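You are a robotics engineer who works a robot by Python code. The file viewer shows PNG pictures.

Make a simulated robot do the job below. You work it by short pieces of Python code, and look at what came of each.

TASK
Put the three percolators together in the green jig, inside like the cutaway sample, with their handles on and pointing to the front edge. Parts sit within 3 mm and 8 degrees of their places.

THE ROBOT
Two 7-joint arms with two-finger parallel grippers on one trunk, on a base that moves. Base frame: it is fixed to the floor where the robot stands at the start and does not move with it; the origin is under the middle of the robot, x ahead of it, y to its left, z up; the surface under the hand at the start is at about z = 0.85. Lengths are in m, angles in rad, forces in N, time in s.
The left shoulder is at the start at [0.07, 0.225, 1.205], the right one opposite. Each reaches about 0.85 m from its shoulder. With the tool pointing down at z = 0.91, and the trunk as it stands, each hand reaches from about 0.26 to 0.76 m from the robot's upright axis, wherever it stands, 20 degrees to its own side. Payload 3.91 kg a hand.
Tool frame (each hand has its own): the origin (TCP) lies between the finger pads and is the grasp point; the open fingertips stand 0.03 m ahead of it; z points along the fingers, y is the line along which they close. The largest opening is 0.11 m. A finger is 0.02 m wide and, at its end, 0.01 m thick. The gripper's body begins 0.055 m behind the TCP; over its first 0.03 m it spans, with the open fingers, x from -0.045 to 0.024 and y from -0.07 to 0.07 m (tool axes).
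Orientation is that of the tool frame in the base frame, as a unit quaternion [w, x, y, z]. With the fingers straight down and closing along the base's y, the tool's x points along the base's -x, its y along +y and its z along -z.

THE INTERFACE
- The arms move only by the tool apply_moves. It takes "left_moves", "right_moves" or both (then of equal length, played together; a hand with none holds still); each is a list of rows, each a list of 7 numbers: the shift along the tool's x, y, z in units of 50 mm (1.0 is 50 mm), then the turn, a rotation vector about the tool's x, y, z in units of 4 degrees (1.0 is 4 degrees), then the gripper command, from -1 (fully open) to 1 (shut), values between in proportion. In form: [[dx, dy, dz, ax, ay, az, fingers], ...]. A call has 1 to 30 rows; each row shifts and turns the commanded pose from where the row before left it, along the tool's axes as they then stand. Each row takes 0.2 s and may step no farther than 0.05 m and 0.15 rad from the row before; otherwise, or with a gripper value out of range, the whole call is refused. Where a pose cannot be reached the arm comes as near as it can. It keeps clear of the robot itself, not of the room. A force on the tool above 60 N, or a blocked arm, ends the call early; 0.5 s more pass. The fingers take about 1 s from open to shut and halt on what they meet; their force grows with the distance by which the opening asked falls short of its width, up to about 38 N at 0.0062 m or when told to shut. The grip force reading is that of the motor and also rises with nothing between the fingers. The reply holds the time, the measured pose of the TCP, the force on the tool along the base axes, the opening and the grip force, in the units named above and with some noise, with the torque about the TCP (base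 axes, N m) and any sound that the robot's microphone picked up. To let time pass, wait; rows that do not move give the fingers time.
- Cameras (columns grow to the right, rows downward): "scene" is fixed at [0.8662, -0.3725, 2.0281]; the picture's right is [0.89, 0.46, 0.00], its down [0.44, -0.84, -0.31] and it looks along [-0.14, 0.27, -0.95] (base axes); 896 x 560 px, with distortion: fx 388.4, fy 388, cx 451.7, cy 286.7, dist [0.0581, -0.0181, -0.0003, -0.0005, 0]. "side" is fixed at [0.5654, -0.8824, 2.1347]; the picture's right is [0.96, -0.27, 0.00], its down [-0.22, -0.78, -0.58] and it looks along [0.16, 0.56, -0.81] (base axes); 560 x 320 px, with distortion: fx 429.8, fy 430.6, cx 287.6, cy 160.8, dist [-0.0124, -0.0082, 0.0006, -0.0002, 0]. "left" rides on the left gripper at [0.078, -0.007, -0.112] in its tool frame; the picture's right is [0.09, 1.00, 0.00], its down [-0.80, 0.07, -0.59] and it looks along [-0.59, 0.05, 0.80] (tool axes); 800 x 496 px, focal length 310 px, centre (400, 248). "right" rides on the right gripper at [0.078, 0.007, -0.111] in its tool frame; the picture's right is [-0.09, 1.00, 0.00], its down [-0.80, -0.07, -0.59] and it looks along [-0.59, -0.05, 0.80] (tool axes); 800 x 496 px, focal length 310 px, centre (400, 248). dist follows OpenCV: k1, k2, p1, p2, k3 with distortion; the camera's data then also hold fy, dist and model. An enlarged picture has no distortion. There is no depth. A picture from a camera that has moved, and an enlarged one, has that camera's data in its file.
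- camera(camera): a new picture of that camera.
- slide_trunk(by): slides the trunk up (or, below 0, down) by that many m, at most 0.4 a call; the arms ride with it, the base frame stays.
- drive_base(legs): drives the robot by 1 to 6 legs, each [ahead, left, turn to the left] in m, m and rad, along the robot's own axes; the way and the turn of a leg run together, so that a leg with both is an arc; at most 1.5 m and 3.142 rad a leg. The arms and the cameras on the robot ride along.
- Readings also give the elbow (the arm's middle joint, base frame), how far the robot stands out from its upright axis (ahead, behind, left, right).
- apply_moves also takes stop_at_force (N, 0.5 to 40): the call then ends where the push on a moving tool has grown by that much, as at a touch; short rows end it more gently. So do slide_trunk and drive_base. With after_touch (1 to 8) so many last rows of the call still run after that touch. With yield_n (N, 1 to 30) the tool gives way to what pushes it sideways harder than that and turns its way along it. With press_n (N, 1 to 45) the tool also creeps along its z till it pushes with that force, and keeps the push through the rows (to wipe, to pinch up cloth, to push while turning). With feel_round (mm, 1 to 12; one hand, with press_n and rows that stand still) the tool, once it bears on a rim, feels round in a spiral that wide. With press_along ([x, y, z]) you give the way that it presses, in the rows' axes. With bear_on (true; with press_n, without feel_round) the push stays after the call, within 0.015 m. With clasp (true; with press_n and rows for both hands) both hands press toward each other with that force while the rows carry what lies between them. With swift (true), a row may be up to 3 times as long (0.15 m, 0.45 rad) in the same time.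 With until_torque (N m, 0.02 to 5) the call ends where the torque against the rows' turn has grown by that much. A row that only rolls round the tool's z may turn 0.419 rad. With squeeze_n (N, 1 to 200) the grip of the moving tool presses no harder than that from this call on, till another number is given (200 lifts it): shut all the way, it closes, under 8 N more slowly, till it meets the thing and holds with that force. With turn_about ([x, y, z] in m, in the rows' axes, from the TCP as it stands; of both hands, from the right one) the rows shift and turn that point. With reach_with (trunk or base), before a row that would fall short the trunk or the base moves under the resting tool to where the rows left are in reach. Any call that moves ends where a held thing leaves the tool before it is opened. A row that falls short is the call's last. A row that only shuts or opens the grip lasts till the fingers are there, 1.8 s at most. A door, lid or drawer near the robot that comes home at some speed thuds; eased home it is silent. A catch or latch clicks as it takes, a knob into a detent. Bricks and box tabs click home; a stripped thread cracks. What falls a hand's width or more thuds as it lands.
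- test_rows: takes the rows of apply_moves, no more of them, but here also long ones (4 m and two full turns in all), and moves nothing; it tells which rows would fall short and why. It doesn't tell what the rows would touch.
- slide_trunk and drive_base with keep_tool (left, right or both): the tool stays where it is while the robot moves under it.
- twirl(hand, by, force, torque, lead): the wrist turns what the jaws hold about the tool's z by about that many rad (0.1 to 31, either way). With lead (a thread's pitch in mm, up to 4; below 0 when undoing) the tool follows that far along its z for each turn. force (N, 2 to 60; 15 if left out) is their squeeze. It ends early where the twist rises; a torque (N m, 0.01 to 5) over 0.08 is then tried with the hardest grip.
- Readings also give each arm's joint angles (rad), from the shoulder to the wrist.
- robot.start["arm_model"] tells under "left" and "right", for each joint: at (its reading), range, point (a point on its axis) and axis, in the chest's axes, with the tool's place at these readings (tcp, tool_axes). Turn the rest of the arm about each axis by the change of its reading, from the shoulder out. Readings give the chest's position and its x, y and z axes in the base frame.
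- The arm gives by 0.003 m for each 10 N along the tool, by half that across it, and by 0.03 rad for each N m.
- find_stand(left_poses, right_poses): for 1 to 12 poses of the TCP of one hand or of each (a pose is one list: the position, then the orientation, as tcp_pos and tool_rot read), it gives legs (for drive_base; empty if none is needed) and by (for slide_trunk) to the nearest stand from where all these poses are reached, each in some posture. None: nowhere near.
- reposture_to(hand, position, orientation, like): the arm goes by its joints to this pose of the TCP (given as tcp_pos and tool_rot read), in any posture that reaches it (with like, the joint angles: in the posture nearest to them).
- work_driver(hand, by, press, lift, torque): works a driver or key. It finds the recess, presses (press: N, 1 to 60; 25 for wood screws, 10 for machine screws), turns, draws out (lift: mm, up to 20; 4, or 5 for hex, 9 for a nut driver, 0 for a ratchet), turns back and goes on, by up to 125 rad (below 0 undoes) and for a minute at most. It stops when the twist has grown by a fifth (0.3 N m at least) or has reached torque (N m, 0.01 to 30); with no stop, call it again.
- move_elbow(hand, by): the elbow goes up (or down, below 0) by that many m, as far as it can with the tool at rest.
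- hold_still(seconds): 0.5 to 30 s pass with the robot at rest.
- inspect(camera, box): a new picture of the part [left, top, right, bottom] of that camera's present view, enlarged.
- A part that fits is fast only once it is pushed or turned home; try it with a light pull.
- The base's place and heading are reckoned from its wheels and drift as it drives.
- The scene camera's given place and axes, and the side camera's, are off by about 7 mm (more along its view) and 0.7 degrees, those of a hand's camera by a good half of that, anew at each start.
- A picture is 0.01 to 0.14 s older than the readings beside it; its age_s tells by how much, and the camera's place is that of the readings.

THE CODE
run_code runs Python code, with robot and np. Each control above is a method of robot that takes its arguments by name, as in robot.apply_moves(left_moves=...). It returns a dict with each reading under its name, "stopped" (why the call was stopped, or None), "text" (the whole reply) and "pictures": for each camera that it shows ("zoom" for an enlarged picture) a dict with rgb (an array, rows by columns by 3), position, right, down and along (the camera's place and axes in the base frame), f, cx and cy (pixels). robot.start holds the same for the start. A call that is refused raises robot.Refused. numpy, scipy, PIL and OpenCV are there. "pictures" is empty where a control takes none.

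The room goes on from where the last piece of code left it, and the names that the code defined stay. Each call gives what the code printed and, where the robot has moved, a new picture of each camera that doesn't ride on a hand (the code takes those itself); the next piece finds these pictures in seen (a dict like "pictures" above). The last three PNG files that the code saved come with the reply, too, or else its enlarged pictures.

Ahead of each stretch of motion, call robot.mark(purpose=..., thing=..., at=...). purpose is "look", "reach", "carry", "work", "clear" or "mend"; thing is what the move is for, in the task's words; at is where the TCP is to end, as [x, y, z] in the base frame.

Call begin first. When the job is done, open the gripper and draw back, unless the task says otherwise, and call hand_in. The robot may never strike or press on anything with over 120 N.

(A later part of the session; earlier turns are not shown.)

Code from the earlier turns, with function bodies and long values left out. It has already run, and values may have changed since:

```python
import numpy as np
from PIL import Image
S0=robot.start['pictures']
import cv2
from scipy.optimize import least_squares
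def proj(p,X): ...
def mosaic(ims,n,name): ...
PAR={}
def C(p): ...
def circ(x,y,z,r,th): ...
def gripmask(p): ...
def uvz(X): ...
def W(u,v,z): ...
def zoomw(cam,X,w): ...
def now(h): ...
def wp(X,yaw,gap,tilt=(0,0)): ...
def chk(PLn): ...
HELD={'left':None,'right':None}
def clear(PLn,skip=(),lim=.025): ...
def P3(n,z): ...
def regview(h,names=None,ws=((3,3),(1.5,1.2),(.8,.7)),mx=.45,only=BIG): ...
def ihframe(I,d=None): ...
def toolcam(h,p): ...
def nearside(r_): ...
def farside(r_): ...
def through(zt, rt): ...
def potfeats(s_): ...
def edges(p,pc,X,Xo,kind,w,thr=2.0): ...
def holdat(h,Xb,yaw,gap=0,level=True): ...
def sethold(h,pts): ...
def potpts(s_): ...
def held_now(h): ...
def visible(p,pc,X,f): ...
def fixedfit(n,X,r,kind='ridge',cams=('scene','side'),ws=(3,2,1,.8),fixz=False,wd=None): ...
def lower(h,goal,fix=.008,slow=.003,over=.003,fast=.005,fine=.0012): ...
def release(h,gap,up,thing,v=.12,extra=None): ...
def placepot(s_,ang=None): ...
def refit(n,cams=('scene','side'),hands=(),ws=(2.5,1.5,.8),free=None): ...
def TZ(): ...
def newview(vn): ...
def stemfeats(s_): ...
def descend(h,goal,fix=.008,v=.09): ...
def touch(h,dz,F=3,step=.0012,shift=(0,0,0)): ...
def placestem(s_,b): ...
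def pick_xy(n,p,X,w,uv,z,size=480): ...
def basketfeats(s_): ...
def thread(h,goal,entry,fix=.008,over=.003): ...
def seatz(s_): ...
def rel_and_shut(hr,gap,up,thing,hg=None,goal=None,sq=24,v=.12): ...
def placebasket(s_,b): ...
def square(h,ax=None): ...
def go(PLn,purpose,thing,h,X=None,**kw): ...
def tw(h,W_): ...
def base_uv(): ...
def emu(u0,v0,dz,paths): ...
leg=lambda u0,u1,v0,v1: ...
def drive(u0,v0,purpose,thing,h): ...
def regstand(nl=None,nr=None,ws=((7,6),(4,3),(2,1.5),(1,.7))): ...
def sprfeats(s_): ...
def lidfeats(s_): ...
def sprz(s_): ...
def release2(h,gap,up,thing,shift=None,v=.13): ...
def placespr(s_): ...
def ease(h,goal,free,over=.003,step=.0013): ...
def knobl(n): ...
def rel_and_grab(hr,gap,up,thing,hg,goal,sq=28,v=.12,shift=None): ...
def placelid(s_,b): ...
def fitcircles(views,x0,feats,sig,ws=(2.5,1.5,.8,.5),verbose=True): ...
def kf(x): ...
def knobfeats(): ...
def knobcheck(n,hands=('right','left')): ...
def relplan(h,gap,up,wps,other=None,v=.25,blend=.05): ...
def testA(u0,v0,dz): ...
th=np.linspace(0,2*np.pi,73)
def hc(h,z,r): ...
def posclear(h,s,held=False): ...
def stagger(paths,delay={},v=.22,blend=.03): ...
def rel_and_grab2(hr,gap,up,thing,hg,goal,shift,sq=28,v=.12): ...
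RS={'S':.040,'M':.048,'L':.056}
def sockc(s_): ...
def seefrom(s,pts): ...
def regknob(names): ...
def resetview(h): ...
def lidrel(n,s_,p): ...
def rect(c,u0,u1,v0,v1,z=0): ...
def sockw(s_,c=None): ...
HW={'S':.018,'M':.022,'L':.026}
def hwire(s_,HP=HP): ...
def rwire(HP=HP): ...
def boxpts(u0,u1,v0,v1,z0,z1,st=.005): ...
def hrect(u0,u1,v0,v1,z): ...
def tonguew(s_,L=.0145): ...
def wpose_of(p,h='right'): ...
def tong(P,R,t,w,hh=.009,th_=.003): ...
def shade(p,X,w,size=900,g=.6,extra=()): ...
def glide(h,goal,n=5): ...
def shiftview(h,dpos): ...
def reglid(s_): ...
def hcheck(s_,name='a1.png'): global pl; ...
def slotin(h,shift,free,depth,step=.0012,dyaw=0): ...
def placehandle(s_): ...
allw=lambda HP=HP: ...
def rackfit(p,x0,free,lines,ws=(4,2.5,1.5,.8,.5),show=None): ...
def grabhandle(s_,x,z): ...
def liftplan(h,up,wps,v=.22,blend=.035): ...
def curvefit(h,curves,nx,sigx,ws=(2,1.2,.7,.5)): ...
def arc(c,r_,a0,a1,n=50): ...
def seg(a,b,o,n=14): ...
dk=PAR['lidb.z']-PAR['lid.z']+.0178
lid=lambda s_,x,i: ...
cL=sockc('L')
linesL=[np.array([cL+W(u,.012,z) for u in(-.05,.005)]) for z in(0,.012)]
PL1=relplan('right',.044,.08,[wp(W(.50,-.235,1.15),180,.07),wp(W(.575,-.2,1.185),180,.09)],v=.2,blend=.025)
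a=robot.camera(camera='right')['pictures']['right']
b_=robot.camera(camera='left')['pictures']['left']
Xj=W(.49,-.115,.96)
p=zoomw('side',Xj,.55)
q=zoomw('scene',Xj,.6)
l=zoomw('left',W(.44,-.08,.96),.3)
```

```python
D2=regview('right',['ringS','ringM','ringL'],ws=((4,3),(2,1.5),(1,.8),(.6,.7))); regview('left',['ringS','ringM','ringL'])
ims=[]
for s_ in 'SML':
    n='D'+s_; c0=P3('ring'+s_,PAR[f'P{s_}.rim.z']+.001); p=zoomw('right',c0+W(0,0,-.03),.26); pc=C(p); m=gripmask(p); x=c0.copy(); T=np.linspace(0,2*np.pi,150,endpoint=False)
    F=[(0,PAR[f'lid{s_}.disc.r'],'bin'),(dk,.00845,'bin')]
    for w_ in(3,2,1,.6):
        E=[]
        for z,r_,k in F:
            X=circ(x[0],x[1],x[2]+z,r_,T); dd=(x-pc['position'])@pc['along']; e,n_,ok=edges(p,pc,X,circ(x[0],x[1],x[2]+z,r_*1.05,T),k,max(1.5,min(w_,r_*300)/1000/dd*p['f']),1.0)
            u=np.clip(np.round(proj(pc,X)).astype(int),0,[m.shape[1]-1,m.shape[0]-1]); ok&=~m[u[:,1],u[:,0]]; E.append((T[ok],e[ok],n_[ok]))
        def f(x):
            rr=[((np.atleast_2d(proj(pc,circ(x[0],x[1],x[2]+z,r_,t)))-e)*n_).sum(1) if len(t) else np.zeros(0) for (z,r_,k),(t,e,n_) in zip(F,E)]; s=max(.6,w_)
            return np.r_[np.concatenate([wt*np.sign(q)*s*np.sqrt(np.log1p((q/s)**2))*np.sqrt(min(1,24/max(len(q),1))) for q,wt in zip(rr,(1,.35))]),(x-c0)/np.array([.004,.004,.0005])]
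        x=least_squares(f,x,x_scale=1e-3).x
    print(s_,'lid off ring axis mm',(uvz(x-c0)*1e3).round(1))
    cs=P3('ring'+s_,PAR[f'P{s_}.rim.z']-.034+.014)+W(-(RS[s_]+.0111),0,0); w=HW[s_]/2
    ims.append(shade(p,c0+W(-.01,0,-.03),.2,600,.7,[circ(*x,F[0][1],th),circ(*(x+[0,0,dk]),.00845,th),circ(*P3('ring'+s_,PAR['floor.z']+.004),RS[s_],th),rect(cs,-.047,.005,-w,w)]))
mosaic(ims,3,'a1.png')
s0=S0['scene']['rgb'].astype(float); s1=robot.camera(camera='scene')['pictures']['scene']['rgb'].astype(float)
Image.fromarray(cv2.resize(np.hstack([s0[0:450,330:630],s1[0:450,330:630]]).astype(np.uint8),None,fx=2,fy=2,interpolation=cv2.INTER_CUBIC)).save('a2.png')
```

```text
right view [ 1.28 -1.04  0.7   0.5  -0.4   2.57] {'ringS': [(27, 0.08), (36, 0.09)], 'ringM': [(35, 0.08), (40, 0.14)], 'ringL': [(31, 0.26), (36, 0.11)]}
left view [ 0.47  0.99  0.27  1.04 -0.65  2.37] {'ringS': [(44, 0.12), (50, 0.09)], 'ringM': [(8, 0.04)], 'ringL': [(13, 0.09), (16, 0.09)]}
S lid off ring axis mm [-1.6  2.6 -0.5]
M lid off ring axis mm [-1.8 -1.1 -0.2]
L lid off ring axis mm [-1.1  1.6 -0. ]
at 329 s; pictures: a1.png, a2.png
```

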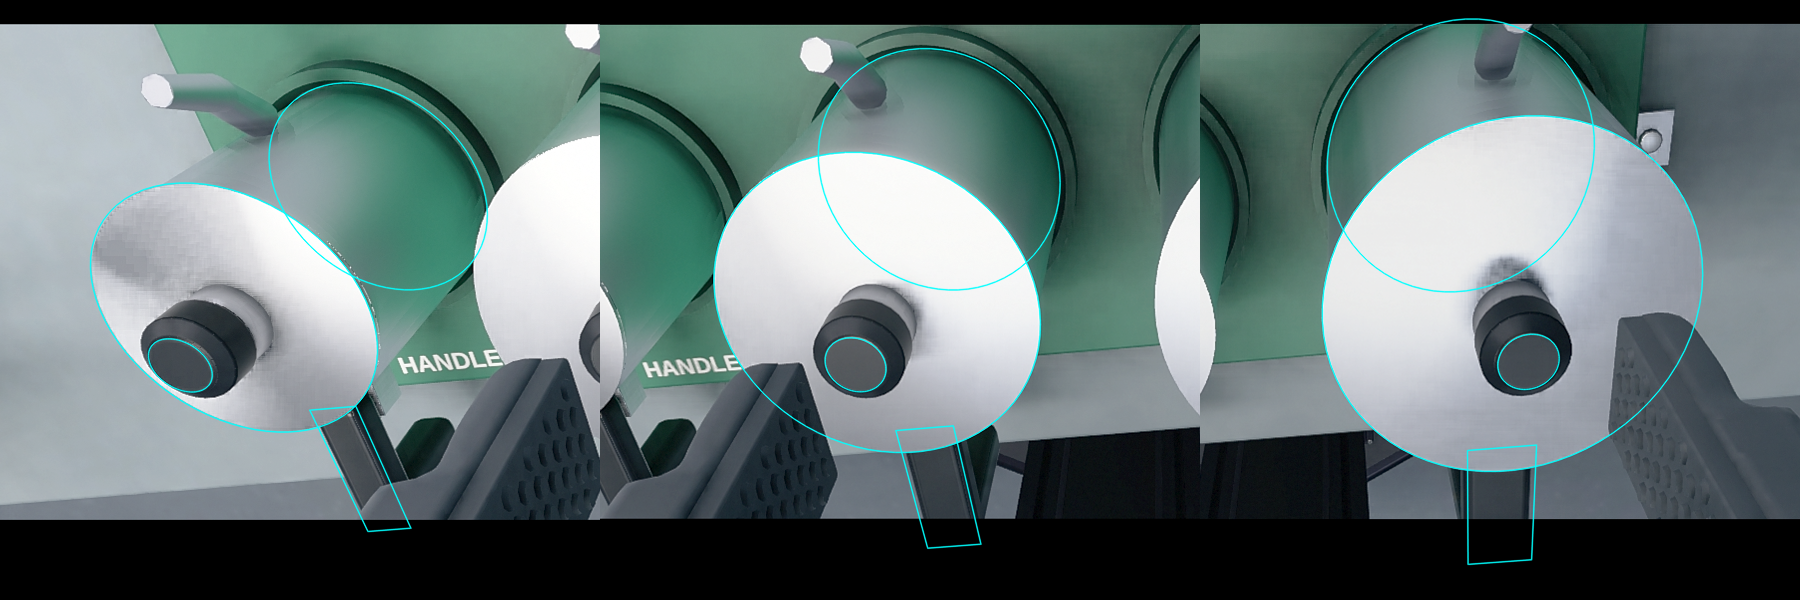

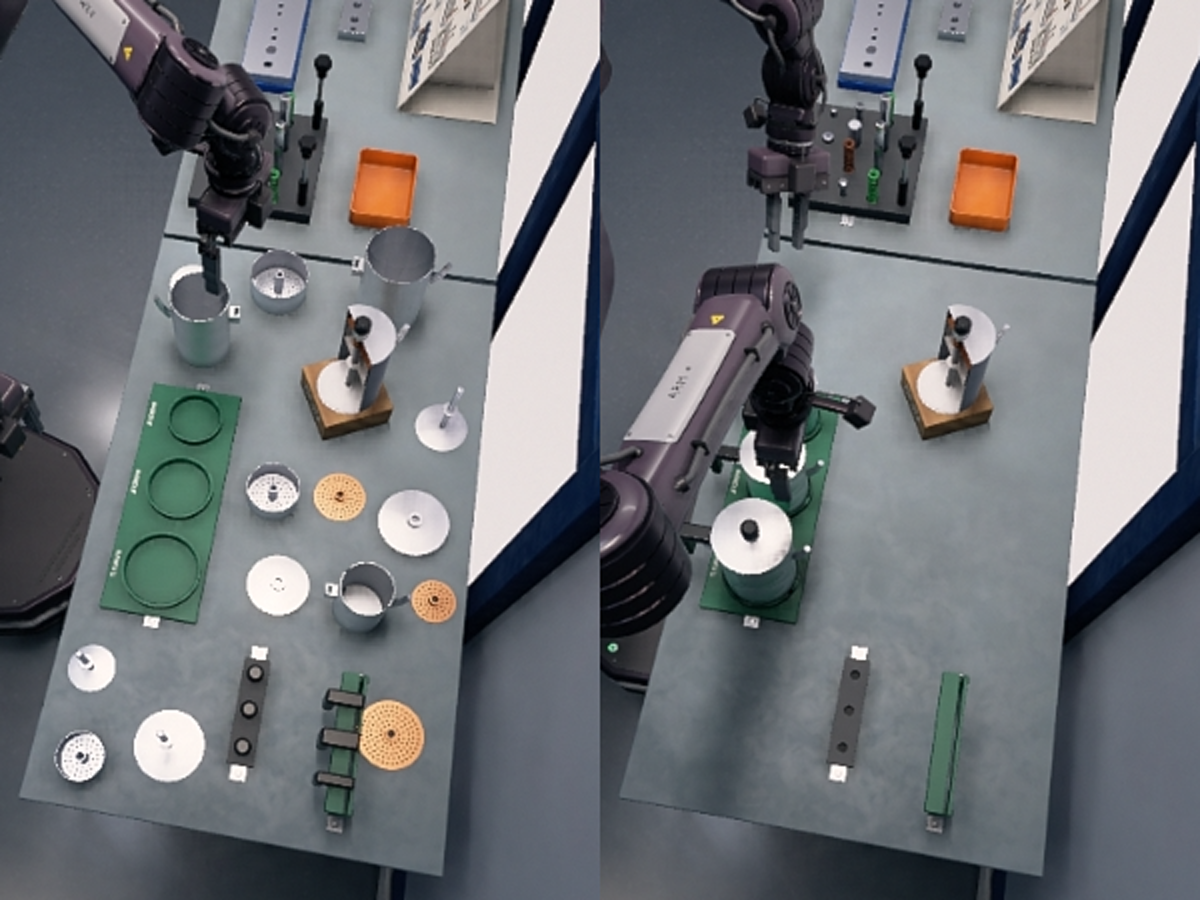

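```python
def lid2(s_):
    c0=P3('ring'+s_,PAR[f'P{s_}.rim.z']+.0015); ps=[zoomw(h,c0,RS[s_]*3.6) for h in('right','left')]; x=c0.copy(); T=np.linspace(0,2*np.pi,180,endpoint=False); r_=PAR[f'lid{s_}.disc.r']
    for w_ in(3,2,1,.6):
        E=[]
        for p in ps:
            pc=C(p); m=gripmask(p); X=circ(*x,r_,T); dd=(x-pc['position'])@pc['along']; e,n_,ok=edges(p,pc,X,circ(*x,r_*1.05,T),'bin',max(1.5,w_/1000/dd*p['f']),1.0)
            u=np.clip(np.round(proj(pc,X)).astype(int),0,[m.shape[1]-1,m.shape[0]-1]); ok&=~m[u[:,1],u[:,0]]; E.append((pc,T[ok],e[ok],n_[ok]))
        def f(x,raw=False):
            rr=[((np.atleast_2d(proj(pc,circ(*x,r_,t)))-e)*n_).sum(1) for pc,t,e,n_ in E]; s=max(.6,w_)
            if raw: return rr
            return np.r_[np.concatenate([np.sign(q)*s*np.sqrt(np.log1p((q/s)**2))*np.sqrt(min(1,24/max(len(q),1))) for q in rr]),(x-c0)/.005]
        x=least_squares(f,x,x_scale=1e-3).x
    print(s_,'lid off ring axis mm',(uvz(x-c0)*1e3).round(1),[(len(q),round(float(np.median(np.abs(q))),2)) for q in f(x,True)])
    return [shade(p,c0,RS[s_]*2.8,600,.6,[circ(*x,r_,th)]) for p in ps]
ims=[lid2(s_) for s_ in 'SML']
mosaic([i[0] for i in ims]+[i[1] for i in ims],3,'a1.png')
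# pot bottoms in their rings
ims=[]
for h,s_,d_ in(('right','S',W(.02,-.025,0)),('right','M',W(.025,-.015,0)),('right','L',W(.03,.02,0)),('left','S',W(-.01,.03,0))):
    X=P3('ring'+s_,.87)+d_; ims.append(shade(zoomw(h,X,.14),X,.09,450*2,.55,[circ(*P3('ring'+s_,PAR['ring.z']),PAR[f'ring{s_}.in.r'],th),circ(*P3('ring'+s_,PAR['floor.z']+.002),RS[s_],th)])[100:800])
mosaic(ims,2,'a2.png')
```

```text
S lid off ring axis mm [-1.2  1.4  1.1] [(79, 0.55), (36, 0.17)]
M lid off ring axis mm [-0.9 -1.3  0.9] [(101, 0.5), (81, 0.92)]
L lid off ring axis mm [-0.6  1.6  0.4] [(143, 0.43), (57, 0.8)]
at 329 s; pictures: a1.png, a2.png
```

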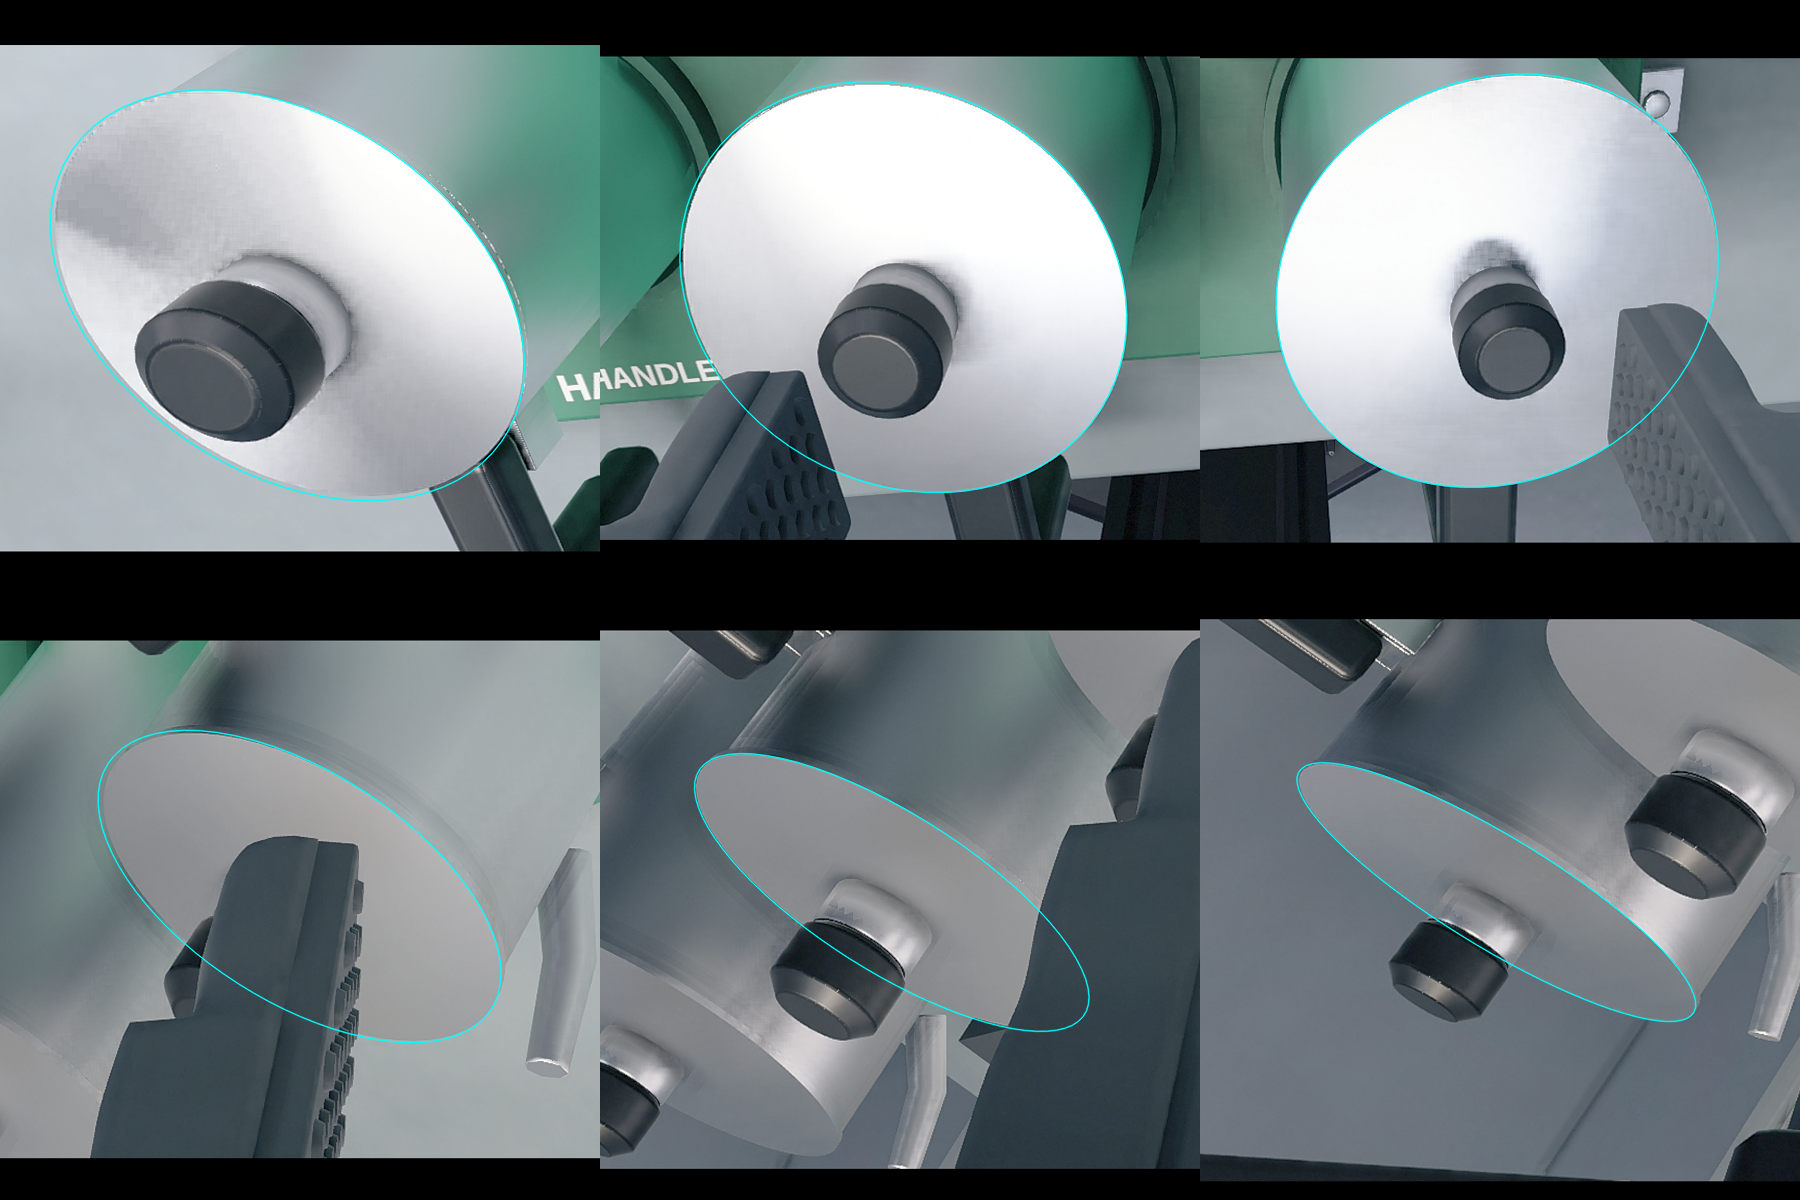

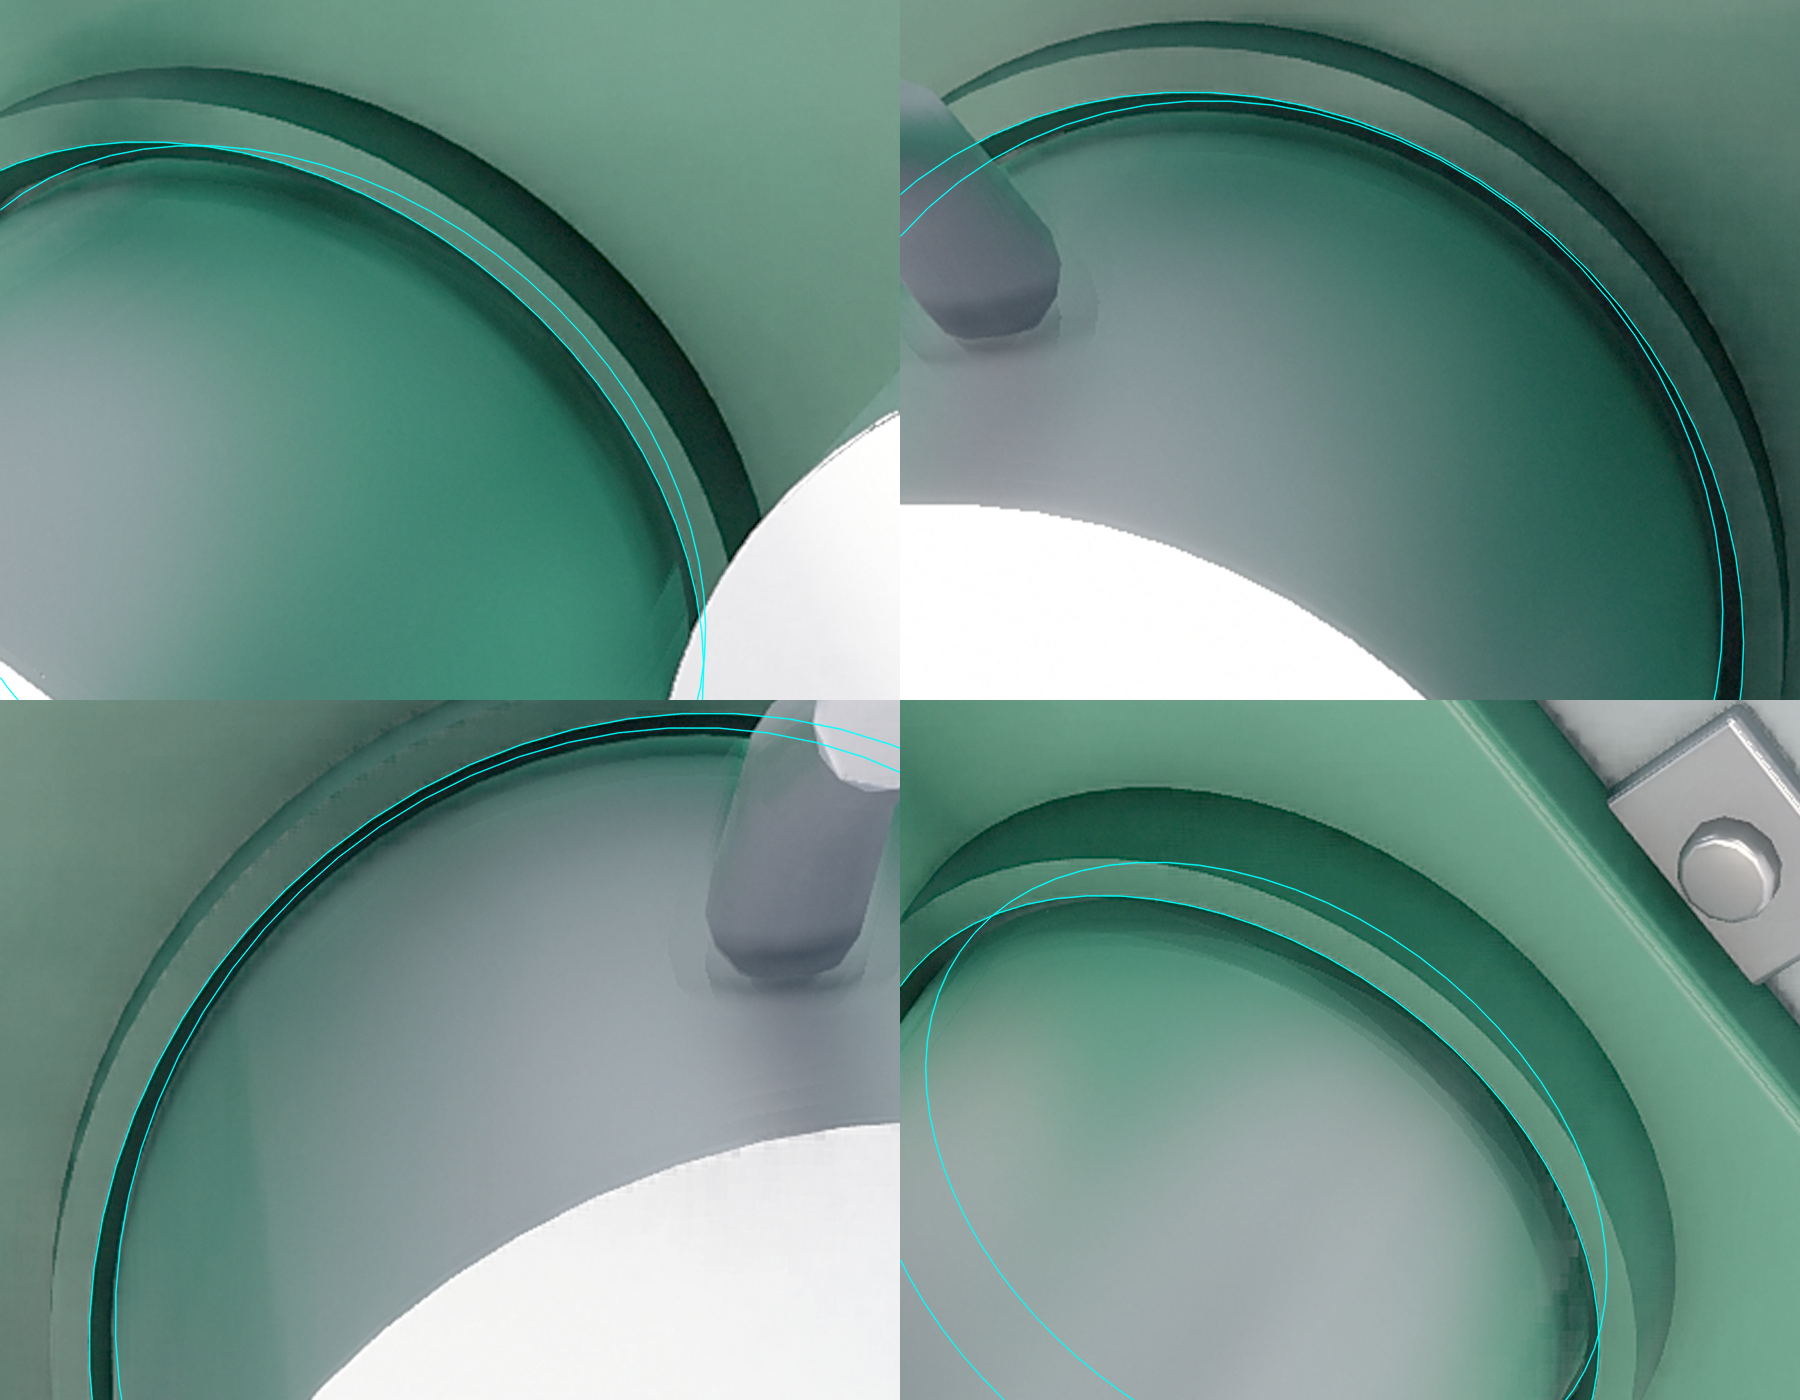

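Request:
hand_in()

```text
Handed in.
```

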